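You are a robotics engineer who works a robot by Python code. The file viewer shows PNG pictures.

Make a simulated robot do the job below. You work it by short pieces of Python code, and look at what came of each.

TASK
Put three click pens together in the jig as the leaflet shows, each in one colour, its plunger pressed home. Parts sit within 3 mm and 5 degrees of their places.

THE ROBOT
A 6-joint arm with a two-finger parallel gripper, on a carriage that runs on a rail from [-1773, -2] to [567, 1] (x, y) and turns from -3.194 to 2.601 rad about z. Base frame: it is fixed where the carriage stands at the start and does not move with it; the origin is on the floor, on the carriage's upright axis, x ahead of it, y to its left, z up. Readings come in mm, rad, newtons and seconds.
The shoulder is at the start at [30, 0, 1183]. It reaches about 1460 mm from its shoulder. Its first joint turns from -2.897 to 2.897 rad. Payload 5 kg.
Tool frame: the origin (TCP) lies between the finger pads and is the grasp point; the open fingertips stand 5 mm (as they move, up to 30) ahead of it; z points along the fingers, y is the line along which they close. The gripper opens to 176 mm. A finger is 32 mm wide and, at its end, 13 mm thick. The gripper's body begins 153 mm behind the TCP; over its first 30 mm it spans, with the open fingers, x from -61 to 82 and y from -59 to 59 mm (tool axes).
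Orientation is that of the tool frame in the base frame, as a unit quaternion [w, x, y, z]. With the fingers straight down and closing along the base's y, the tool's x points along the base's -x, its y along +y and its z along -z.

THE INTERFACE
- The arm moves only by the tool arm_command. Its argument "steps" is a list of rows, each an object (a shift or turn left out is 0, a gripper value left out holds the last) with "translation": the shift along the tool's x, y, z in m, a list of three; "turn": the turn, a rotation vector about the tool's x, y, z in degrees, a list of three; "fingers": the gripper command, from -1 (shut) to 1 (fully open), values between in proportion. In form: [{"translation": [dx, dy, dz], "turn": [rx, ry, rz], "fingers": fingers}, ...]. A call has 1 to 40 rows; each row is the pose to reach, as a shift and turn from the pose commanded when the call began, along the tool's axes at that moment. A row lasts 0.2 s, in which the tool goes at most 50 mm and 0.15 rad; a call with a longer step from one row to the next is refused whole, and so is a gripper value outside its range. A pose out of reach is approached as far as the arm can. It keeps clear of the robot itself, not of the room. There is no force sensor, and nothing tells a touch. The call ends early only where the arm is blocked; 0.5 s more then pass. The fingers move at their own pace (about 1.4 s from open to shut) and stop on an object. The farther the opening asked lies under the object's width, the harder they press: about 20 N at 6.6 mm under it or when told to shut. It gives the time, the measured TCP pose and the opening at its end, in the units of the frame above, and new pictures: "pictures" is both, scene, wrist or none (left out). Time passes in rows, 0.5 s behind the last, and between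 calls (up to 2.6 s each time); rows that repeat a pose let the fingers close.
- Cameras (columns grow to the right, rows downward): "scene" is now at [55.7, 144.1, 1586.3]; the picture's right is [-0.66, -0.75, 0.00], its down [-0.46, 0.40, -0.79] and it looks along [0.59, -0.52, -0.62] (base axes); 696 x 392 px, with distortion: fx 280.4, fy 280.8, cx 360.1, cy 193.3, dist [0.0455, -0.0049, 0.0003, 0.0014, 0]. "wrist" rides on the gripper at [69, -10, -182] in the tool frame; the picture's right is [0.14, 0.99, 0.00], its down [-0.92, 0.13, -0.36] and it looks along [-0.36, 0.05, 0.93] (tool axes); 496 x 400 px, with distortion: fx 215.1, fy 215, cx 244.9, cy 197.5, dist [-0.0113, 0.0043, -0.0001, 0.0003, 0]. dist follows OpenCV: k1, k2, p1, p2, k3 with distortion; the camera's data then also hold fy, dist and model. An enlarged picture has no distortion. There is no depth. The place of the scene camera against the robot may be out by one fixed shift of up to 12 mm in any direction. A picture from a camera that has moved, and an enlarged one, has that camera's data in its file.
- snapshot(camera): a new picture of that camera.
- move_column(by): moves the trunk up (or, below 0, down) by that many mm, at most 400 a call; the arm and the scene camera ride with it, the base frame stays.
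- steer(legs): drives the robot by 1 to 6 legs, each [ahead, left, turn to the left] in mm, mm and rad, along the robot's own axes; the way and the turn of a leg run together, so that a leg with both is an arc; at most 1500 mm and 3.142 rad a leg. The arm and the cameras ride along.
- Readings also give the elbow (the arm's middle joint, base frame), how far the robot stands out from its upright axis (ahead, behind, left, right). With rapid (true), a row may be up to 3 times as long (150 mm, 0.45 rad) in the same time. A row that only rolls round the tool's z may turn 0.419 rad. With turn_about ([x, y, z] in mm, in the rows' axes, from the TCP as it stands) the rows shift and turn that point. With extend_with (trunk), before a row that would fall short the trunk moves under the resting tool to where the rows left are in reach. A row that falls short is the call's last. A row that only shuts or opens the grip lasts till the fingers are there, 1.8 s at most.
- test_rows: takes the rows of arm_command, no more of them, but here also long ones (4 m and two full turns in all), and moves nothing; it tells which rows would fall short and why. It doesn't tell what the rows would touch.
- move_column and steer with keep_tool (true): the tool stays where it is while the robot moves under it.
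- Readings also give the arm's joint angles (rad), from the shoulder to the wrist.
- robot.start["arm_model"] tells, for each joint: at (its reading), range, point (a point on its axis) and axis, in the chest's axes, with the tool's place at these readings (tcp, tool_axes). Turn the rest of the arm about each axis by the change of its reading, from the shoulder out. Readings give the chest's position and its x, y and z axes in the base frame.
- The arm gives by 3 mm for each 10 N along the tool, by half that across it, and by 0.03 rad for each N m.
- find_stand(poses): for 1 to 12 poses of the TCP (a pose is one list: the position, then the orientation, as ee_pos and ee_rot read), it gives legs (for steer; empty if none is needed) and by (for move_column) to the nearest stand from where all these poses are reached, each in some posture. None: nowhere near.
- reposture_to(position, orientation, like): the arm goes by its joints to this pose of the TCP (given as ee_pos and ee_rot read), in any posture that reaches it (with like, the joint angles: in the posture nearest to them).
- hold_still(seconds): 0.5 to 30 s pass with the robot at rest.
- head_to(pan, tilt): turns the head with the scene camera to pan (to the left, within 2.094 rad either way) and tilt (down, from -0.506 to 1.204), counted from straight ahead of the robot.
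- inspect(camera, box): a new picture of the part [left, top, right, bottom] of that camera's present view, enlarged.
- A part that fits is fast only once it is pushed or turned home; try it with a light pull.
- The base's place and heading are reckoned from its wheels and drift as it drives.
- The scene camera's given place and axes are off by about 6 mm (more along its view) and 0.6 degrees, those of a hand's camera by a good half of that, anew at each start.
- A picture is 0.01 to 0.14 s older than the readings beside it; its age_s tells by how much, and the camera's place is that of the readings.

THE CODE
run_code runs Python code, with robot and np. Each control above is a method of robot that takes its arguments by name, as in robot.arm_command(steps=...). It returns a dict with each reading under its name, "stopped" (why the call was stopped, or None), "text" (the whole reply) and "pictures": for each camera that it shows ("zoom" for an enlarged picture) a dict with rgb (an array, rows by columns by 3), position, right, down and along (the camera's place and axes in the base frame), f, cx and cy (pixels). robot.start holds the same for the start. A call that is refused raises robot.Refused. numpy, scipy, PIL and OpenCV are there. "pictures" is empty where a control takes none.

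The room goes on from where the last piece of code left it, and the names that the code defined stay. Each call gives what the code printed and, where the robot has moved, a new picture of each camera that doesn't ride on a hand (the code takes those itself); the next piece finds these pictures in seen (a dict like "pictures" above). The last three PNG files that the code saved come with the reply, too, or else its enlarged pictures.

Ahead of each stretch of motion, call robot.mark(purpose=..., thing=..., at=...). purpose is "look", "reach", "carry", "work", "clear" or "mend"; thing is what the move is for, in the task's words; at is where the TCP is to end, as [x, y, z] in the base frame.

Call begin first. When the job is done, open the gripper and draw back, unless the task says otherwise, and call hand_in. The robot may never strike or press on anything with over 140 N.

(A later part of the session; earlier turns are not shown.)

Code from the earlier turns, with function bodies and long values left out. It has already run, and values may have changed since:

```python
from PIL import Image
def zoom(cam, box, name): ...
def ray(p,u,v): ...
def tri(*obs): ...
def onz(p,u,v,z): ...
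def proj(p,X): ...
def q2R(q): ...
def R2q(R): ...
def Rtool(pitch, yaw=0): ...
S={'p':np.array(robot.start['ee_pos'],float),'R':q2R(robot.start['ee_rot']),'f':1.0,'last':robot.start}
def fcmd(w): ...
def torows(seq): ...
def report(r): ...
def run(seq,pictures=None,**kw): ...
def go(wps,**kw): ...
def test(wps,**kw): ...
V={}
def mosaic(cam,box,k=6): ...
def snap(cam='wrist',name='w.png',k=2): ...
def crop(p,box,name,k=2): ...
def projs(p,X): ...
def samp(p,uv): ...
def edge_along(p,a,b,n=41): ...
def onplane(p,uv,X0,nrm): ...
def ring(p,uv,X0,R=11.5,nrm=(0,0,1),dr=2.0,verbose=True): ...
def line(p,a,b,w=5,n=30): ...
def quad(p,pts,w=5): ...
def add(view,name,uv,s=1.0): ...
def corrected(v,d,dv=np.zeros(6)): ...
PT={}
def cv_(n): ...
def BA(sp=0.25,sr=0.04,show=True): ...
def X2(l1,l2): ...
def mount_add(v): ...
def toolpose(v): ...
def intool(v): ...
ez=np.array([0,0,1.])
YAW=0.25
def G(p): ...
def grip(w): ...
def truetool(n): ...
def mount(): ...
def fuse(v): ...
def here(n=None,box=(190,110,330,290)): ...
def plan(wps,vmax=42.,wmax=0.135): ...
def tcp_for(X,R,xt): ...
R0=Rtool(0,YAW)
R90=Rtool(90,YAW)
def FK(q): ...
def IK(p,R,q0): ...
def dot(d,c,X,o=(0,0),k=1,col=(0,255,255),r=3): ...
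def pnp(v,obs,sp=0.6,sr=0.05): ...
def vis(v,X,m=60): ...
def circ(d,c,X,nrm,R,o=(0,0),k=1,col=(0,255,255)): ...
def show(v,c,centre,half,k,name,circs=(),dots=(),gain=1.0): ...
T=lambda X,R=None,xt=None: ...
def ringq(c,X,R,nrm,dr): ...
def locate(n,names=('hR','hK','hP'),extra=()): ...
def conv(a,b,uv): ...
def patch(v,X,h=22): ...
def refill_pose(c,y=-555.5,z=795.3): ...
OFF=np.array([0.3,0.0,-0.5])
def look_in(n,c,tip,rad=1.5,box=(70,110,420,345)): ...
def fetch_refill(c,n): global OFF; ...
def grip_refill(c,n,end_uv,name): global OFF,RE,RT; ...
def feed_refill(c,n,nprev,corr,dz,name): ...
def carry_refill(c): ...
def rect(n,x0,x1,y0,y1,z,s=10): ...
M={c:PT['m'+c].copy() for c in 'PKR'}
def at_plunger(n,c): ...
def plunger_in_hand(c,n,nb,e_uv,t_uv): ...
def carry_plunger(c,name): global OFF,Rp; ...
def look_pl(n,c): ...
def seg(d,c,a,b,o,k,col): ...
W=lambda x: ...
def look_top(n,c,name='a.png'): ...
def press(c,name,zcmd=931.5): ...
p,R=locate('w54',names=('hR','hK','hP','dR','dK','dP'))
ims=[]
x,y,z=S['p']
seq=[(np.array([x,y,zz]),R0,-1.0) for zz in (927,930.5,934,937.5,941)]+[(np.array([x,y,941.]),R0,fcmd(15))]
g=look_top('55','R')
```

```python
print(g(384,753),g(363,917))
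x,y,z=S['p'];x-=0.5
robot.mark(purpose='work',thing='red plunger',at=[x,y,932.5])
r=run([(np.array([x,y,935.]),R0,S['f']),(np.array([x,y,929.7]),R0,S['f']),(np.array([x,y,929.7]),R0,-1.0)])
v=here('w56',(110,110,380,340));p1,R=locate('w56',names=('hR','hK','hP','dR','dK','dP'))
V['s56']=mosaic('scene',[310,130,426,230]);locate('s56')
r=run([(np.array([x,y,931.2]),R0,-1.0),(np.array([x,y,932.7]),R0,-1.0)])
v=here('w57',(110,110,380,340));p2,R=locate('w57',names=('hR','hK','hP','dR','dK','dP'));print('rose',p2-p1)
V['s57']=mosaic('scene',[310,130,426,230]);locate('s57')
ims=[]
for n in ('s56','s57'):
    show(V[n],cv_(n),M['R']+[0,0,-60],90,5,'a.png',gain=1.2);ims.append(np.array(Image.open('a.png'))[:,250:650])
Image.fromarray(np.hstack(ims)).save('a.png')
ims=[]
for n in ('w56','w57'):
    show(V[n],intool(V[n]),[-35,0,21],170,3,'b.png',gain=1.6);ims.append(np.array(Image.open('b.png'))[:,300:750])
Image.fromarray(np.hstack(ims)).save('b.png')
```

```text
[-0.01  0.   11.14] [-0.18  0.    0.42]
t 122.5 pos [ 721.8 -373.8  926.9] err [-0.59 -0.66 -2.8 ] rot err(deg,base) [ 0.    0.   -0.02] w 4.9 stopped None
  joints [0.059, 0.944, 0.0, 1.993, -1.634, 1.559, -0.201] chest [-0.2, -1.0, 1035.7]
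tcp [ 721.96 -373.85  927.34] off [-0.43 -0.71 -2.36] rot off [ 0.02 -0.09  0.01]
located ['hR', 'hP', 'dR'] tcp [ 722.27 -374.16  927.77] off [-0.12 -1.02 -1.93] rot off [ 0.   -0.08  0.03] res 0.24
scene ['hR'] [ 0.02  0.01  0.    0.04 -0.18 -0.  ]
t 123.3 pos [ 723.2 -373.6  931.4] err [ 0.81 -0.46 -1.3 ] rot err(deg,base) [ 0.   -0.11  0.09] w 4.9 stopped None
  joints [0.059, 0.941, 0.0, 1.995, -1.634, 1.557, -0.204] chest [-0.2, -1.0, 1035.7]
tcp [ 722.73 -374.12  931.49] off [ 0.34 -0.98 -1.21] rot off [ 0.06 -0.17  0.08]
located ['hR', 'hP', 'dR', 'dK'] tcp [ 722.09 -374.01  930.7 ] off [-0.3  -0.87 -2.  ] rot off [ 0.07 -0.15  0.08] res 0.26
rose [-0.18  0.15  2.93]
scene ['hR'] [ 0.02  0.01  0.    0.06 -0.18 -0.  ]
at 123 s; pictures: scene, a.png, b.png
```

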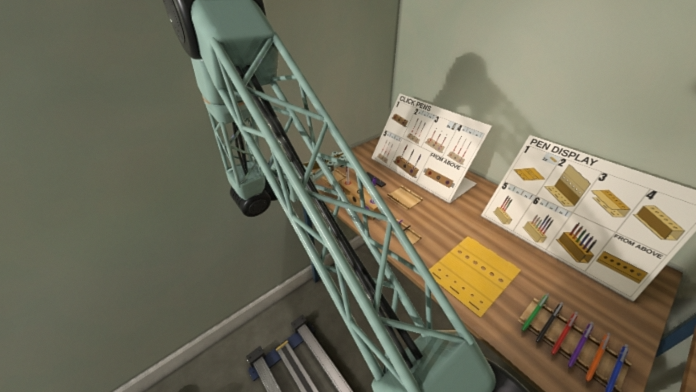

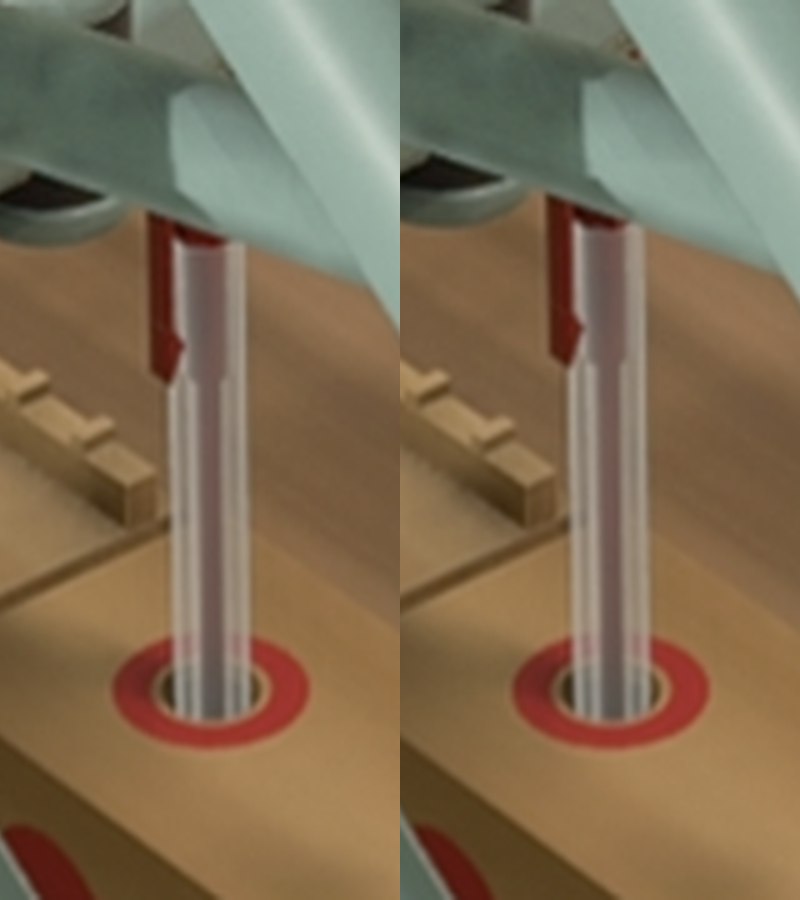

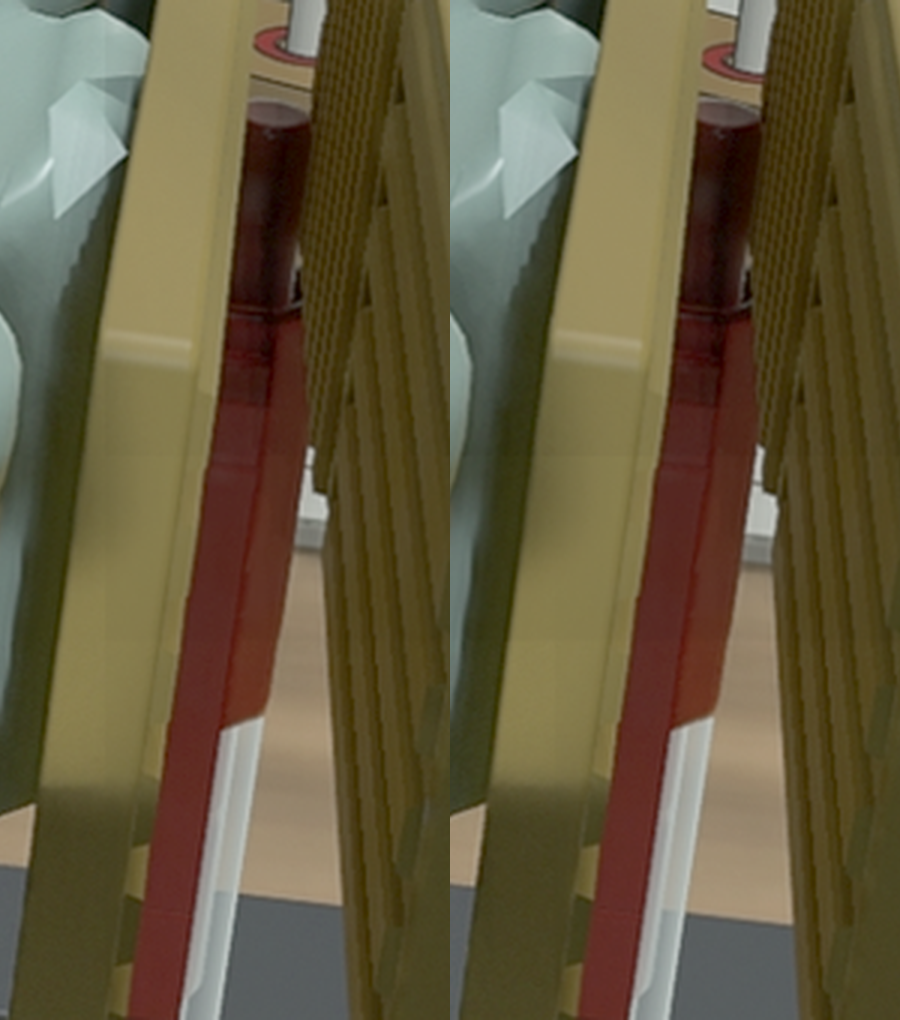

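```python
x,y,z=S['p']
robot.mark(purpose='clear',thing='red pen',at=[x,y,929.4])
r=run([(np.array([x,y,929.4]),R0,-1.0),(np.array([x,y,929.4]),R0,-1.0),(np.array([x,y,929.4]),R0,fcmd(16))])
g=look_top('58','R','c.png')
def fetch_plunger(c,name):
    global OFF
    OFF=np.array([-0.5,0.6,-1.4]);gp=np.array([(PT['pl%s tip'%c][0]+PT['pl%s end'%c][0])/2,-402.8,796.4]);p0=S['p'].copy()
    robot.mark(purpose='reach',thing=name,at=gp.tolist())
    wps=[(np.array([p0[0],p0[1]+8,962]),Rtool(3,YAW),None,25),([(p0[0]+gp[0])/2-15,-385,960],Rtool(50,YAW)),(G(gp+[0,0,60]),R90),(G(gp+[0,0,18]),R90,None,18),(G(gp),R90,None,7)]
    seq=plan(wps)
    # lowest finger point while it passes the standing pens
    pts=np.array([[a,b,cc] for a in (-21,21) for b in (-35,35) for cc in (-80,-12)]+[[a,b,28] for a in (-16,16) for b in (-22,22)])
    low=[min([X[2] for X in (p+pts@R.T) if X[0]>570 and X[1]<-378] or [999]) for p,R,_ in seq];print('lowest over pens',np.round(low))
    return run(seq)
r=fetch_plunger('K','black plunger')
f=at_plunger('w59','K')
```

```text
t 124.4 pos [ 722.8 -373.5  927.5] err [ 0.41 -0.36 -1.9 ] rot err(deg,base) [-0.06 -0.06  0.15] w 16.1 stopped None
  joints [0.059, 0.946, 0.0, 1.993, -1.634, 1.56, -0.201] chest [-0.2, -1.0, 1035.6]
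tcp [ 723.1  -373.41  927.88] off [ 0.71 -0.27 -1.52] rot off [-0.06 -0.07  0.07]
located ['hR', 'dR', 'dK'] tcp [ 722.58 -373.92  927.65] off [ 0.19 -0.78 -1.75] rot off [-0.06 -0.07  0.07] res 0.29
lowest over pens [922. 939. 941. 938. 934. 932. 930. 926. 965. 999. 999. 999. 999. 999. 999. 999. 999. 999. 999.]
t 128.8 pos [ 441.6 -403.7  795.5] err [-1.04 -0.3  -2.3 ] rot err(deg,base) [ 0.08  0.24 -0.17] w 16.1 stopped None
  joints [0.773, 0.562, 0.0, 2.253, -0.005, 0.326, -2.342] chest [-0.2, -1.0, 1035.7]
tcp [ 441.54 -403.29  796.01] off [-1.1   0.11 -1.79] rot off [ 0.04  0.08 -0.09]
located ['hP'] tcp [ 442.62 -403.33  796.67] off [-0.02  0.07 -1.13] rot off [ 0.04  0.06 -0.1 ] res 0.07
[array([-28.47,   0.56,  21.44]), array([29.48,  0.37, 21.79])]
at 129 s; pictures: scene, c.png, a.png
```

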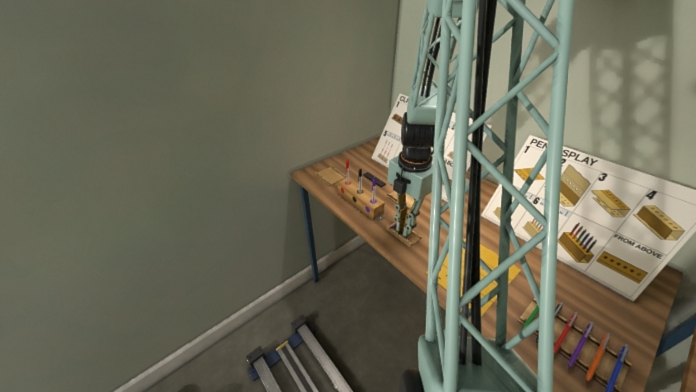

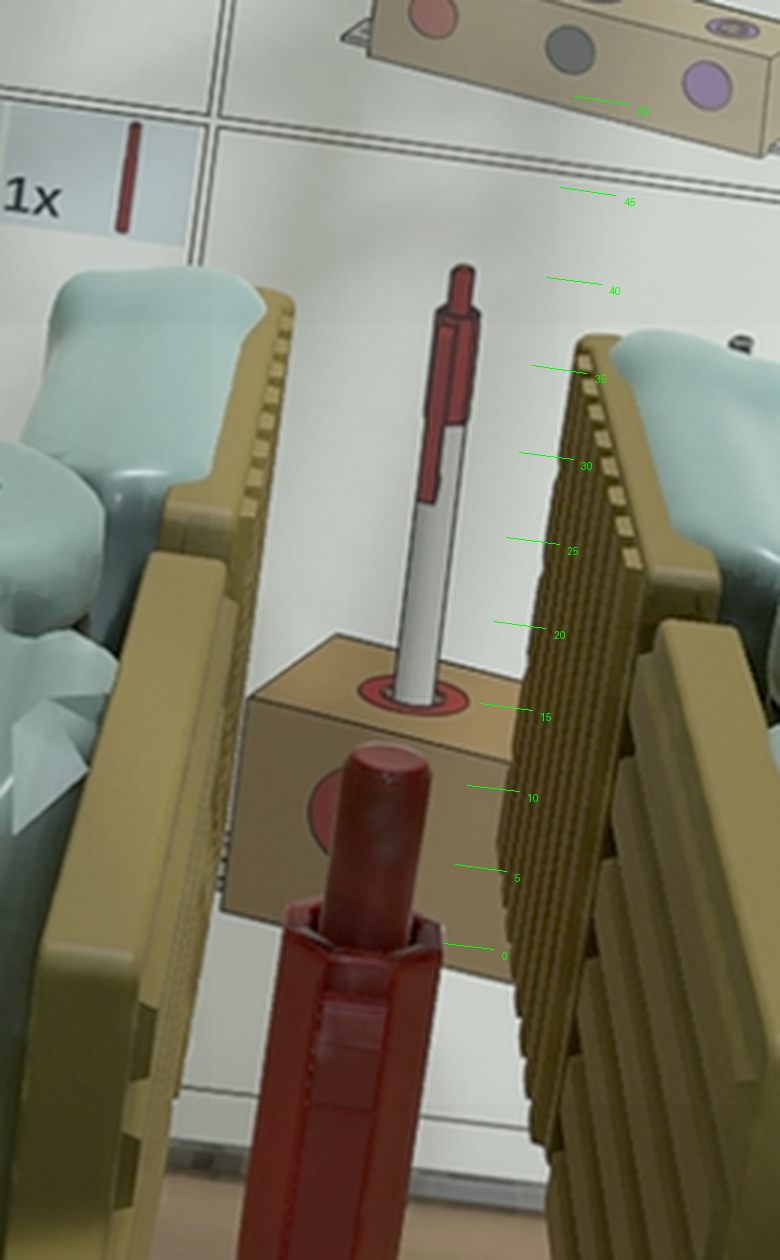

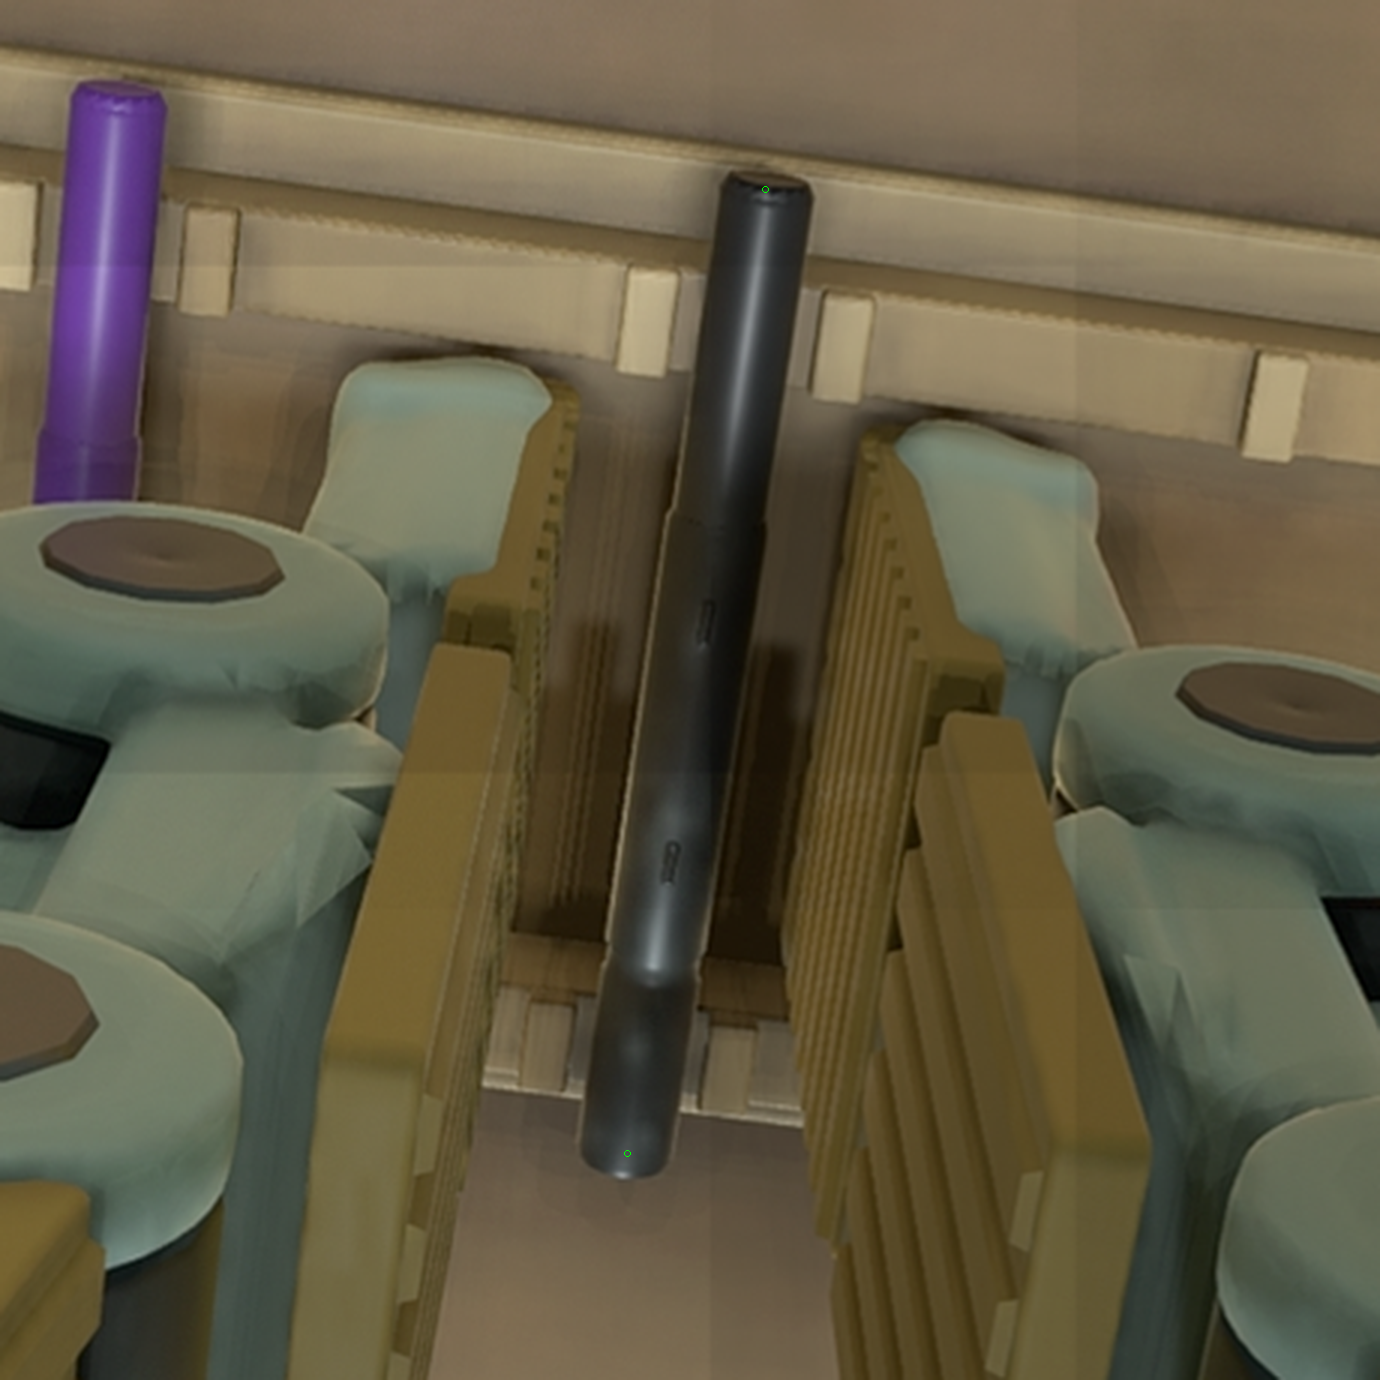

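```python
r=grip(0)
v=here('w60',(0,110,330,290));p,R=locate('w60');cc=cv_('w60')
ks=['plK tip','plK end']
f=show(v,cc,(PT[ks[0]]+PT[ks[1]])/2,230,3,'a.png',dots=[PT[k] for k in ks+['plP end']],gain=1.3)
f2=show(v,cc,PT['jBR']*0.5+PT['jbotFR']*0.5,260,2,'b.png',dots=[PT[k] for k in ('jBR','jFR','jbotFR')])
```

```text
t 129.6 pos [ 441.7 -403.7  795.4] err [-0.94 -0.3  -2.4 ] rot err(deg,base) [ 0.08  0.24 -0.17] w 4.9 stopped None
  joints [0.773, 0.562, 0.0, 2.253, -0.005, 0.326, -2.342] chest [-0.2, -1.0, 1035.6]
tcp [ 441.59 -403.3   795.91] off [-1.05  0.1  -1.89] rot off [ 0.04  0.08 -0.09]
located ['hP'] tcp [ 442.78 -403.31  796.63] off [ 0.14  0.09 -1.17] rot off [ 0.04  0.06 -0.1 ] res 0.08
at 130 s; pictures: scene, a.png, b.png
```

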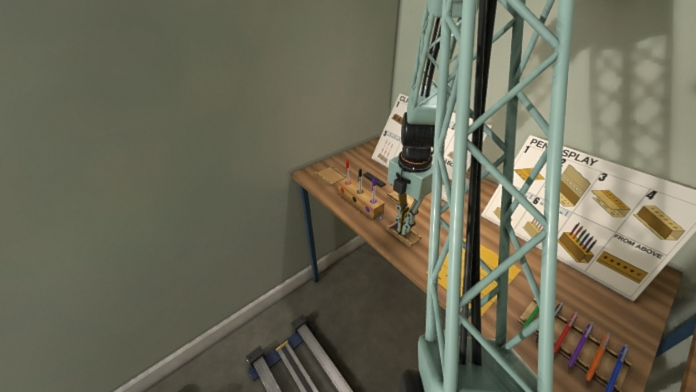

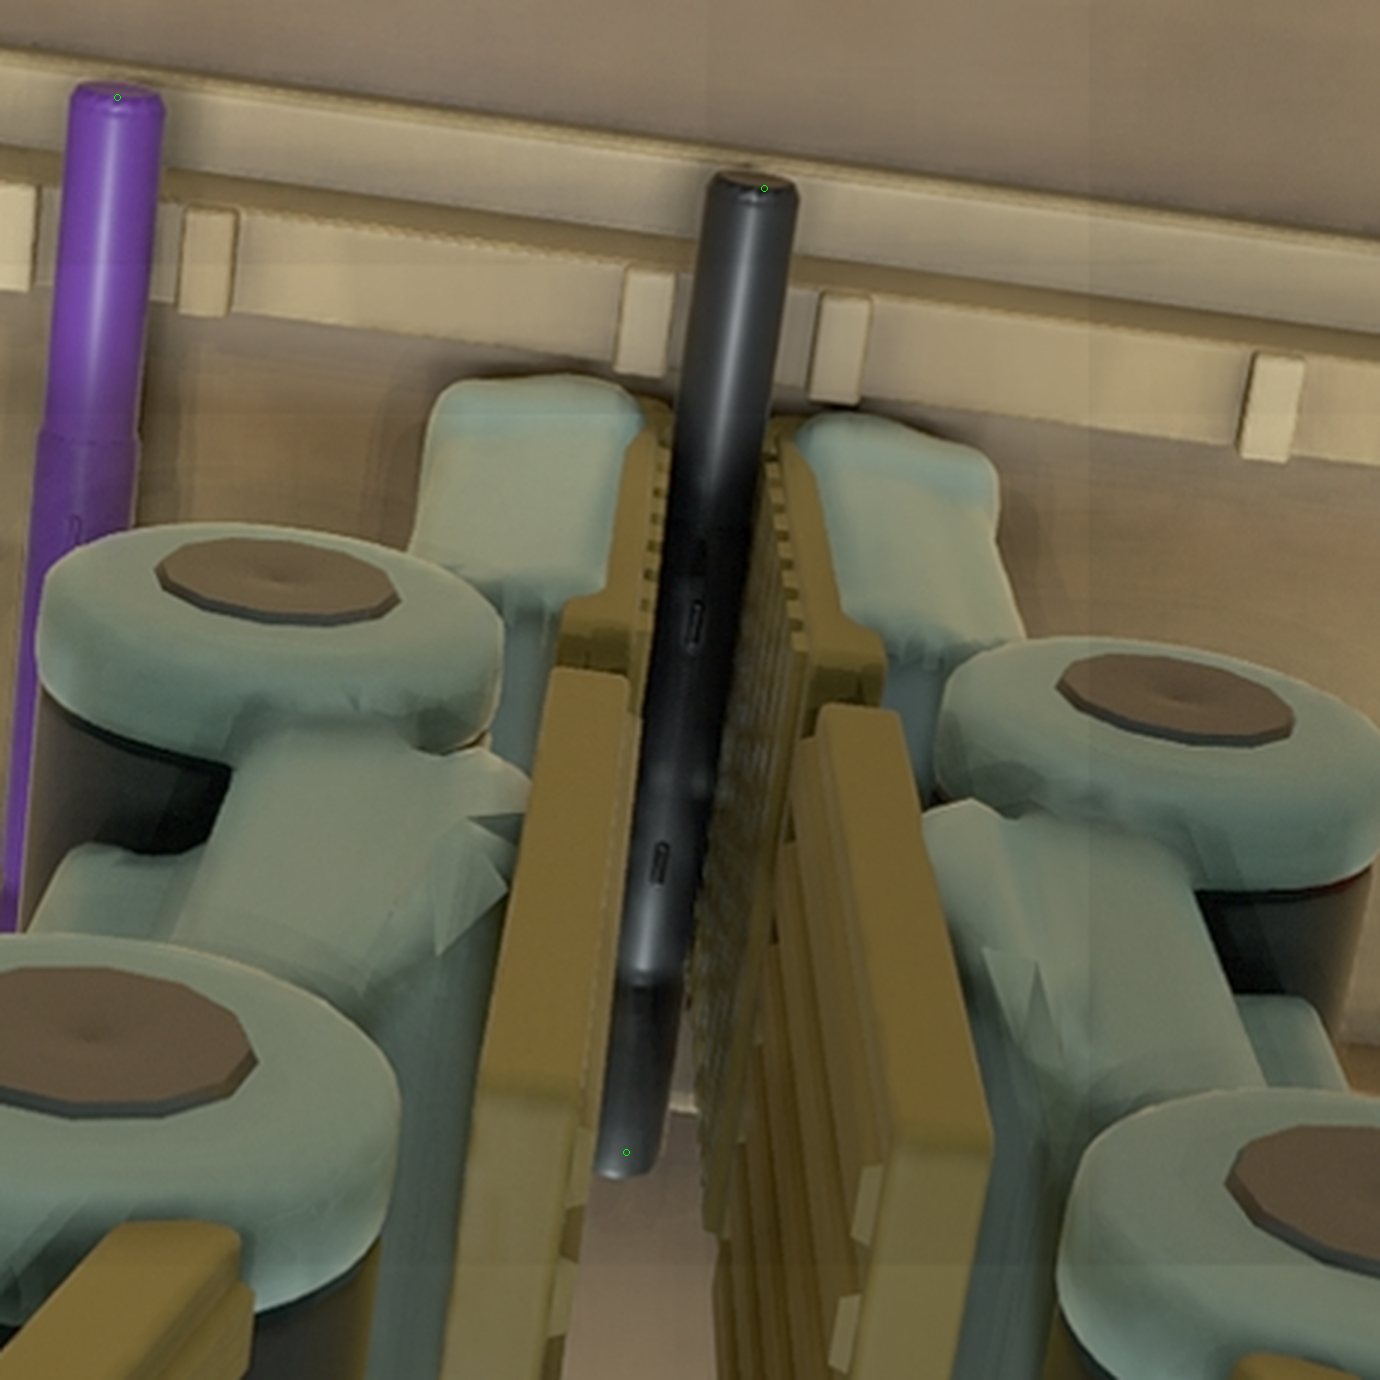

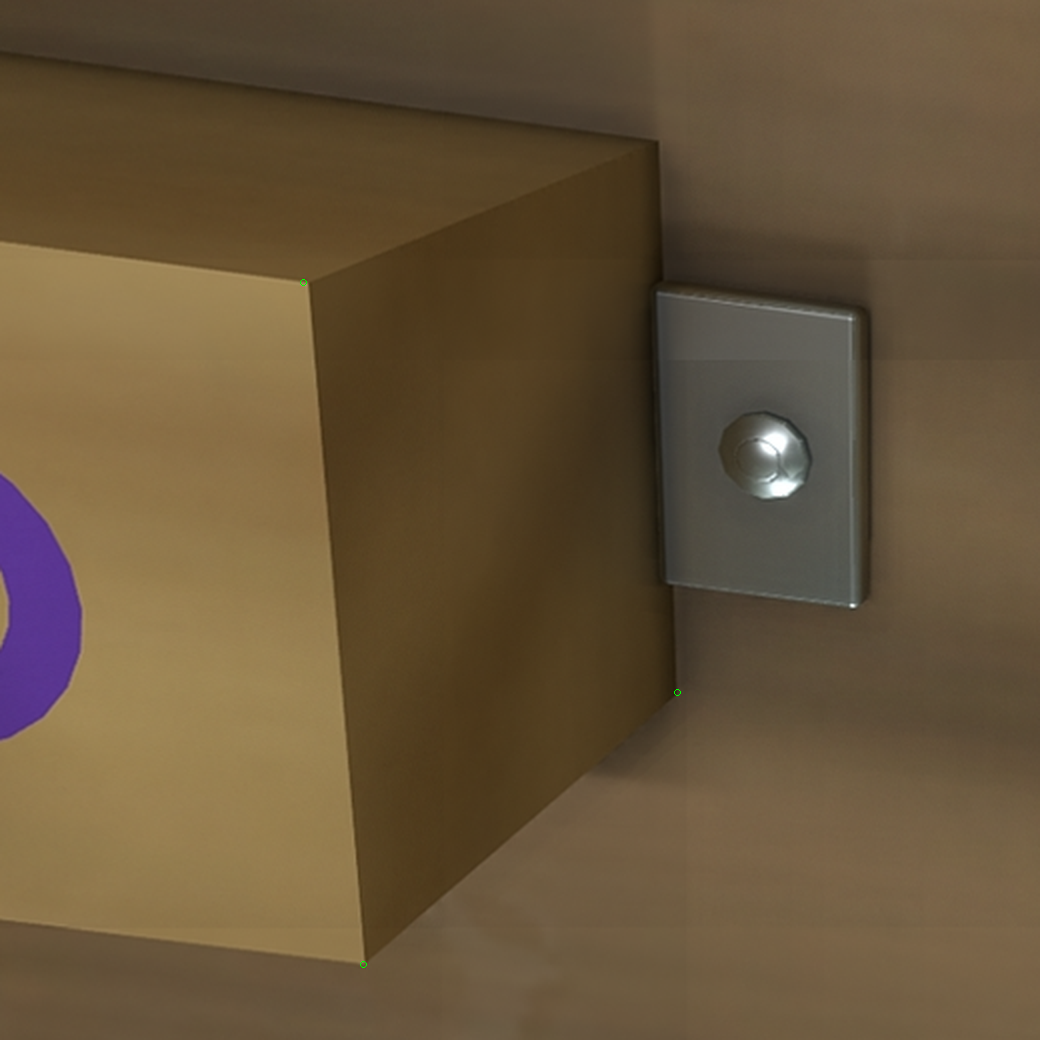

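```python
p,R=locate('w60',extra=[('jBR',f2(309,283),1),('jFR',f2(364,964),1),('jbotFR',f2(677,695),1.5),('plP end',f(118,95),1)])
LT,LE=plunger_in_hand('K','w60','w60',f(754,185),f(614,1154))
V['s60']=mosaic('scene',[310,140,426,230]);locate('s60');cs=cv_('s60')
fK=show(V['s60'],cs,M['K'],20,20,'a.png',[(M['K'],ez,4.7)],gain=1.6);A1=np.array(Image.open('a.png'))
fP=show(V['s60'],cs,M['P'],20,20,'a.png',[(M['P'],ez,4.7)],gain=1.3);A2=np.array(Image.open('a.png'))
Image.fromarray(np.hstack([A1,A2])).save('a.png')
gK=show(V['w39'],cv_('w39'),M['K'],40,10,'b.png',[(M['K'],ez,4.7)],gain=1.8);A1=np.array(Image.open('b.png'))
gP=show(V['w34'],cv_('w34'),M['P'],40,10,'b.png',[(M['P'],ez,4.7)],gain=1.4);A2=np.array(Image.open('b.png'))
Image.fromarray(np.hstack([A1,A2])).save('b.png')
```

```text
located ['jBR', 'jFR', 'jbotFR', 'plP end', 'hP'] tcp [ 442.87 -403.26  796.59] off [ 0.23  0.14 -1.21] rot off [ 0.03  0.07 -0.11] res 2.22
tip [-28.65   0.02  21.35] end [29.63 -0.09 21.72] len 58.28346920040246
scene ['hR', 'hK', 'hP'] [ 0.02  0.    0.   -0.01 -0.15  0.02]
at 130 s; pictures: a.png, b.png
```

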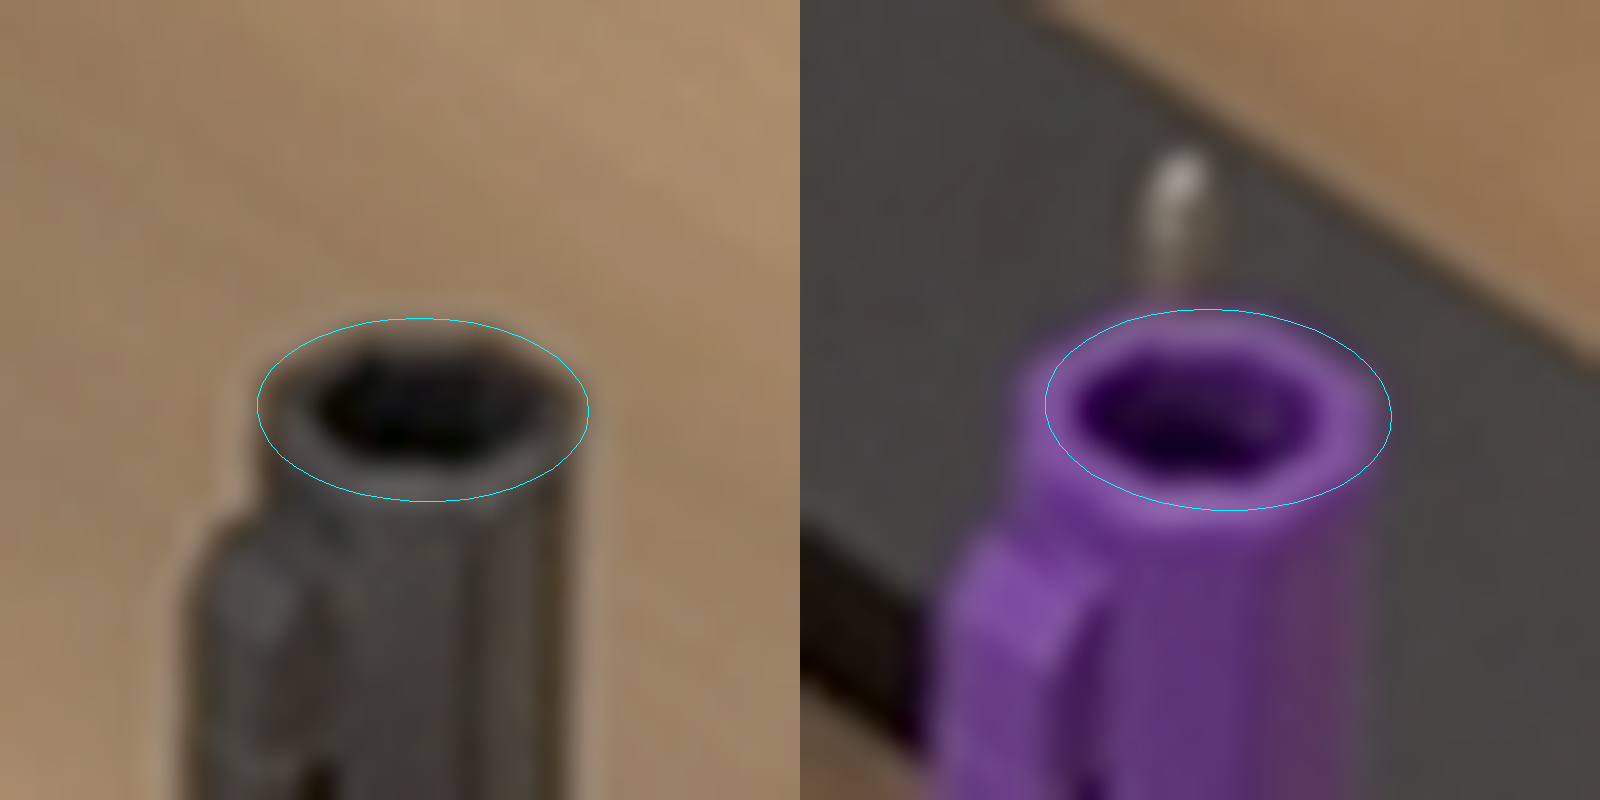

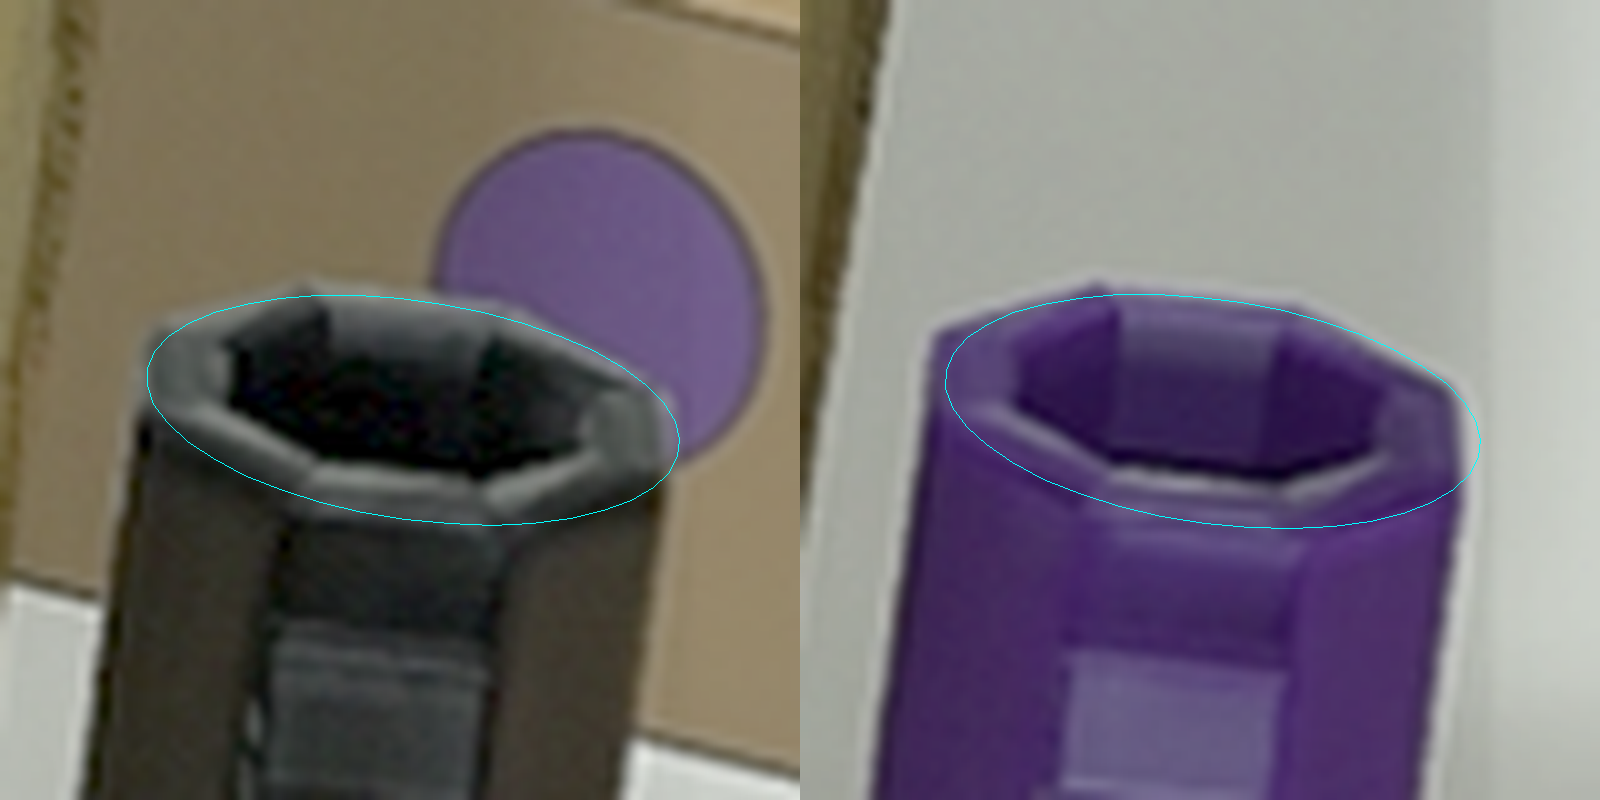

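```python
r=carry_plunger('K','black plunger')
p,R,f,fs=look_pl('61','K')
```

```text
axis in base [-0. -0. -1.]
tip path [[531.0, -383.0, 919.0], [551.0, -385.0, 923.0], [572.0, -386.0, 928.0], [592.0, -387.0, 933.0], [613.0, -389.0, 939.0], [631.0, -390.0, 939.0], [644.0, -392.0, 930.0], [651.0, -394.0, 922.0], [652.0, -394.0, 915.0], [652.0, -394.0, 913.0]]
t 133.8 pos [ 653.4 -373.7  938.8] err [ 1.55 -1.37 -2.47] rot err(deg,base) [-0.05 -0.06 -0.08] w 4.9 stopped None
  joints [0.063, 0.904, 0.0, 2.152, -1.637, 1.573, -0.084] chest [-0.2, -1.0, 1035.7]
tcp [ 653.18 -372.85  939.35] off [ 1.32 -0.52 -1.92] rot off [ 0.01 -0.03 -0.1 ]
located ['hK', 'dK', 'dP'] tcp [ 653.16 -372.53  939.29] off [ 1.3  -0.2  -1.98] rot off [ 0.02 -0.02 -0.09] res 0.19
tip - mouth [0.98 0.01 2.51]
scene ['hR', 'hK', 'hP'] [ 0.02  0.01  0.01  0.03 -0.17  0.01]
at 134 s; pictures: scene, b.png, a.png, c.png
```

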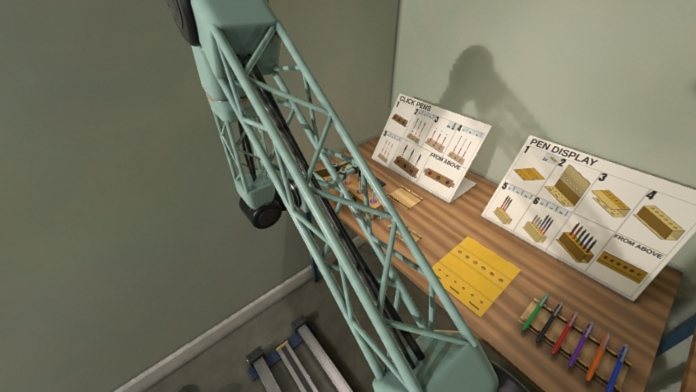

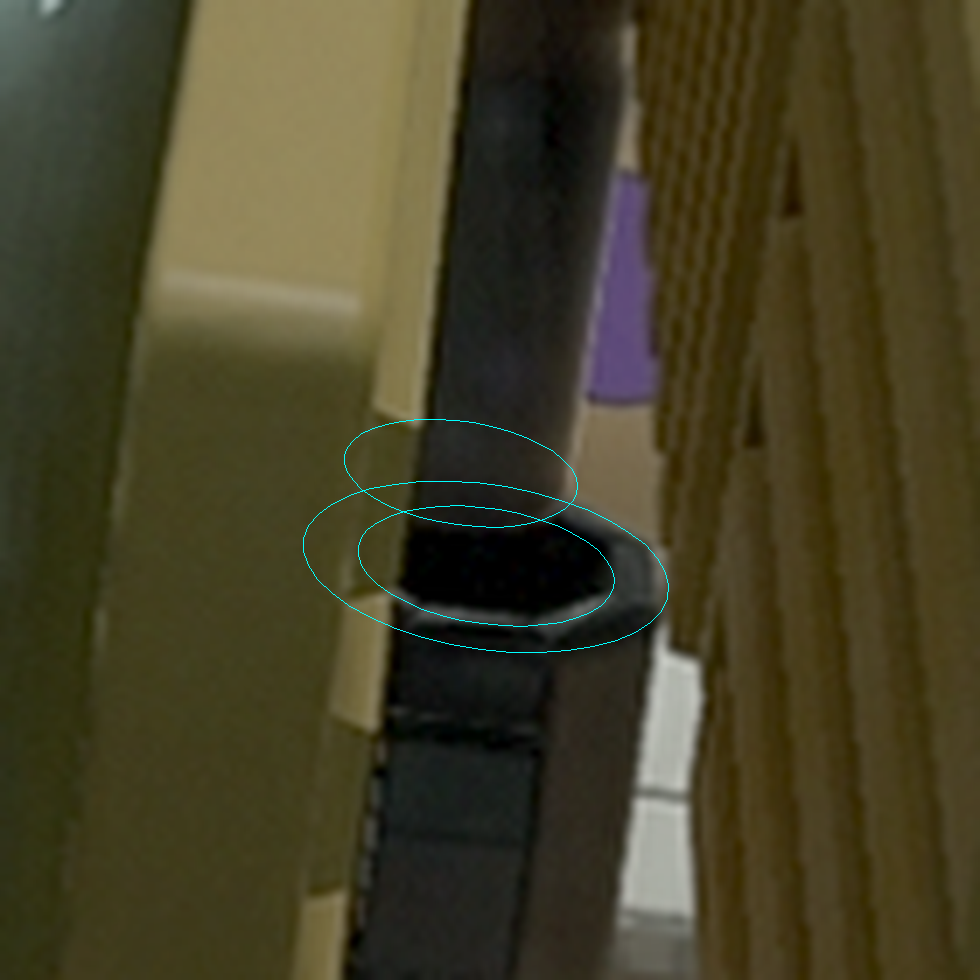

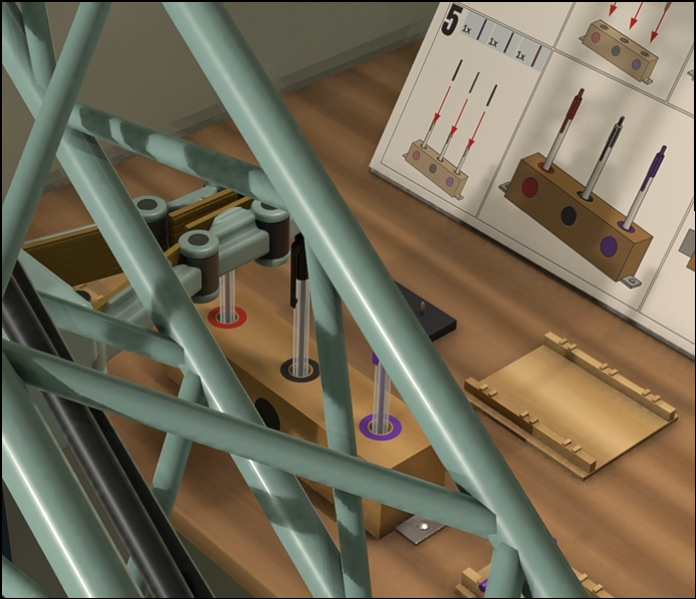

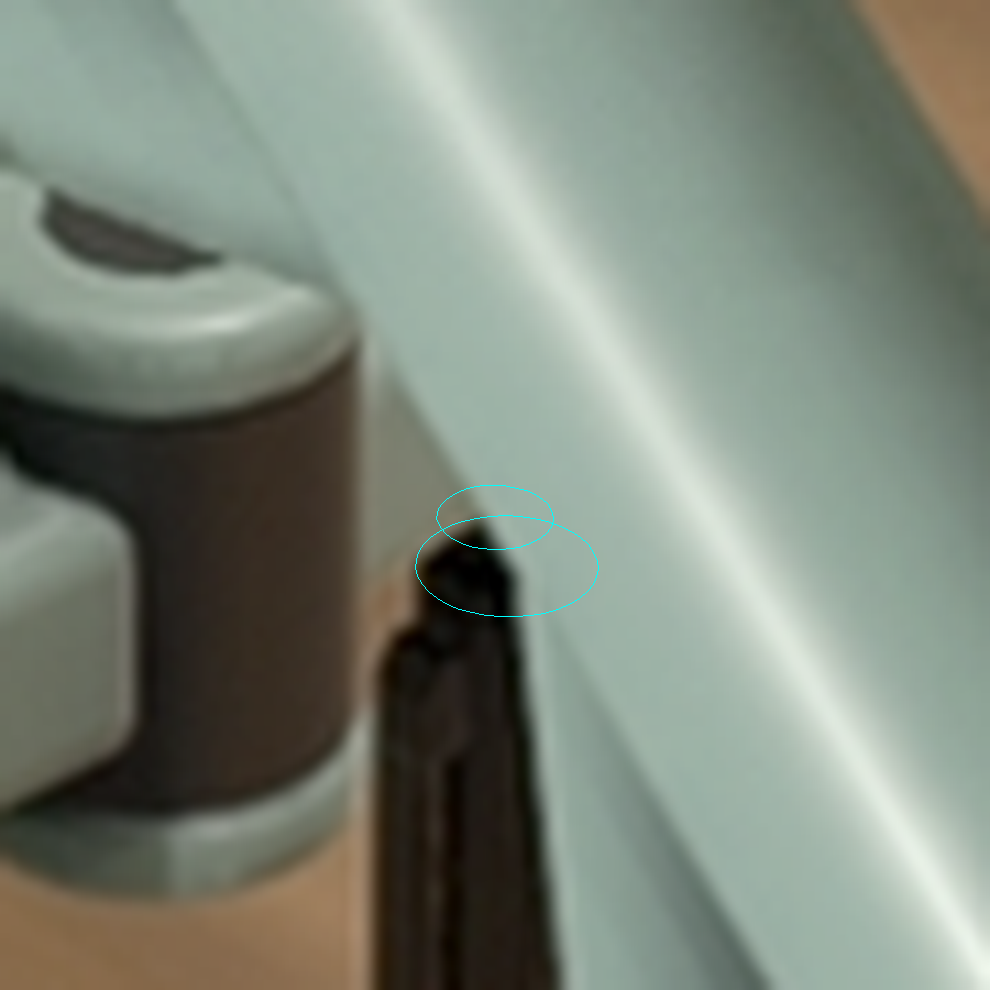

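```python
robot.mark(purpose='carry',thing='black plunger',at=(S['p']+[-0.9,0,-12]).tolist())
r=run([(S['p']+[-0.9,0,-2.0],Rp,-1.)])
p,R,f,fs=look_pl('62','K')
```

```text
t 134.3 pos [ 650.1 -372.7  936. ] err [-0.85 -0.37 -3.27] rot err(deg,base) [-0.1   0.   -0.02] w 4.9 stopped None
  joints [0.065, 0.908, 0.0, 2.157, -1.641, 1.574, -0.077] chest [-0.2, -1.1, 1035.6]
tcp [ 650.59 -372.74  936.39] off [-0.37 -0.42 -2.89] rot off [-0.07 -0.01 -0.12]
located ['hK', 'dK', 'dP'] tcp [ 650.74 -373.2   937.21] off [-0.21 -0.87 -2.06] rot off [-0.09 -0.   -0.1 ] res 0.21
tip - mouth [-1.45 -0.71  0.48]
scene ['hR', 'hK', 'hP'] [ 0.02  0.    0.01 -0.   -0.16  0.01]
at 135 s; pictures: scene, b.png, a.png, c.png
```

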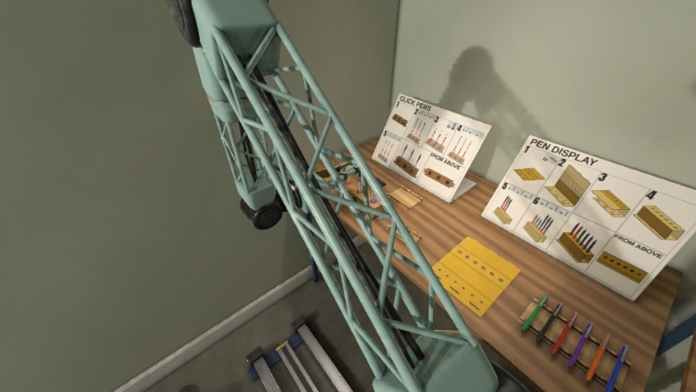

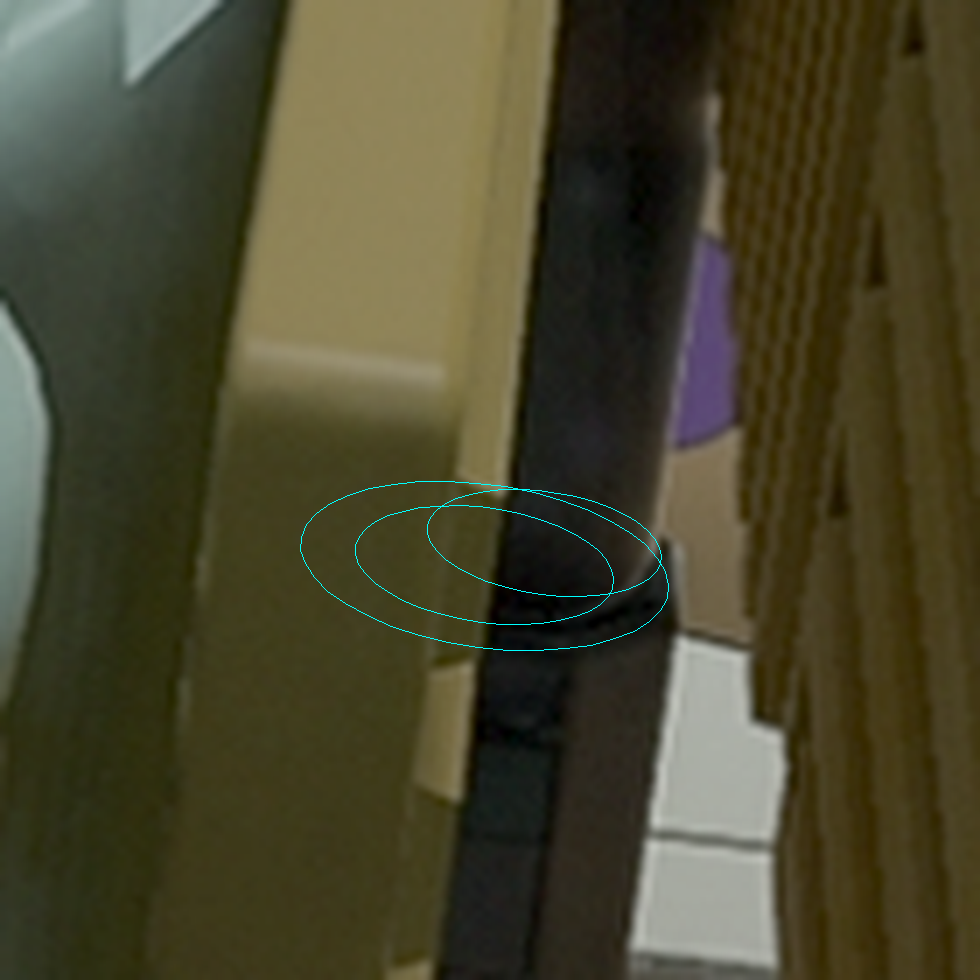

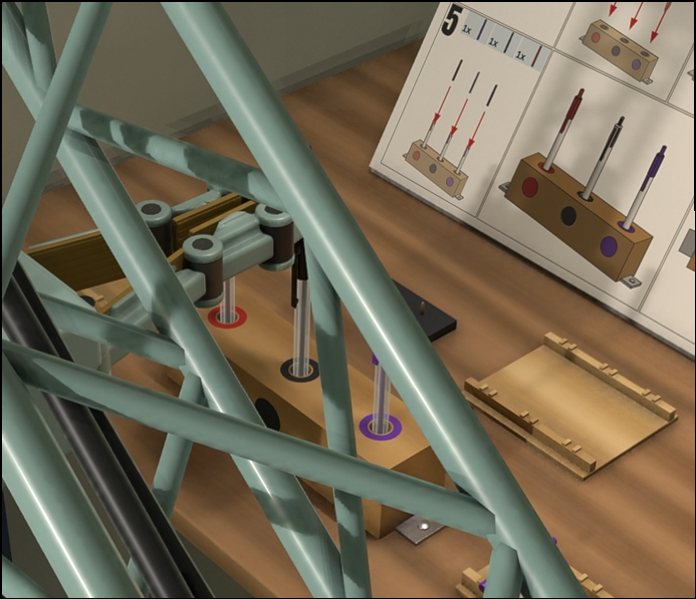

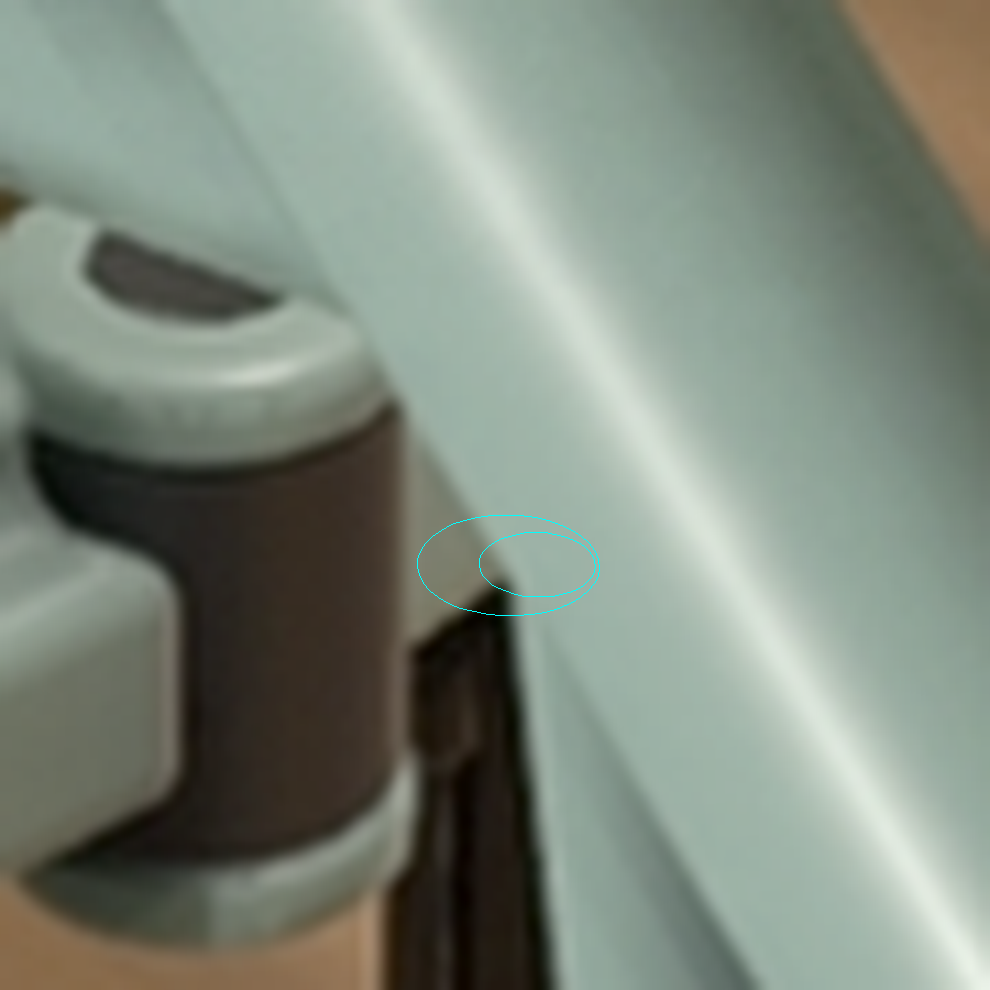

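```python
r=run([(S['p']+[0.9,0.4,0.2],Rp,-1.)])
p,R,f,fs=look_pl('63','K')
```

```text
t 135.1 pos [ 653.  -371.8  937.2] err [ 1.15  0.13 -2.27] rot err(deg,base) [-0.05 -0.06 -0.08] w 4.9 stopped None
  joints [0.063, 0.906, 0.0, 2.154, -1.637, 1.573, -0.08] chest [-0.2, -1.0, 1035.6]
tcp [ 652.51 -371.86  937.7 ] off [ 0.66  0.07 -1.78] rot off [-0.05 -0.01 -0.06]
located ['hK', 'dK', 'dP'] tcp [ 652.01 -371.66  937.5 ] off [ 0.16  0.27 -1.98] rot off [-0.04  0.01 -0.07] res 0.23
tip - mouth [-0.17  0.85  0.74]
scene ['hR', 'hP'] [ 0.02  0.    0.01 -0.   -0.14  0.01]
at 136 s; pictures: scene, b.png, a.png, c.png
```

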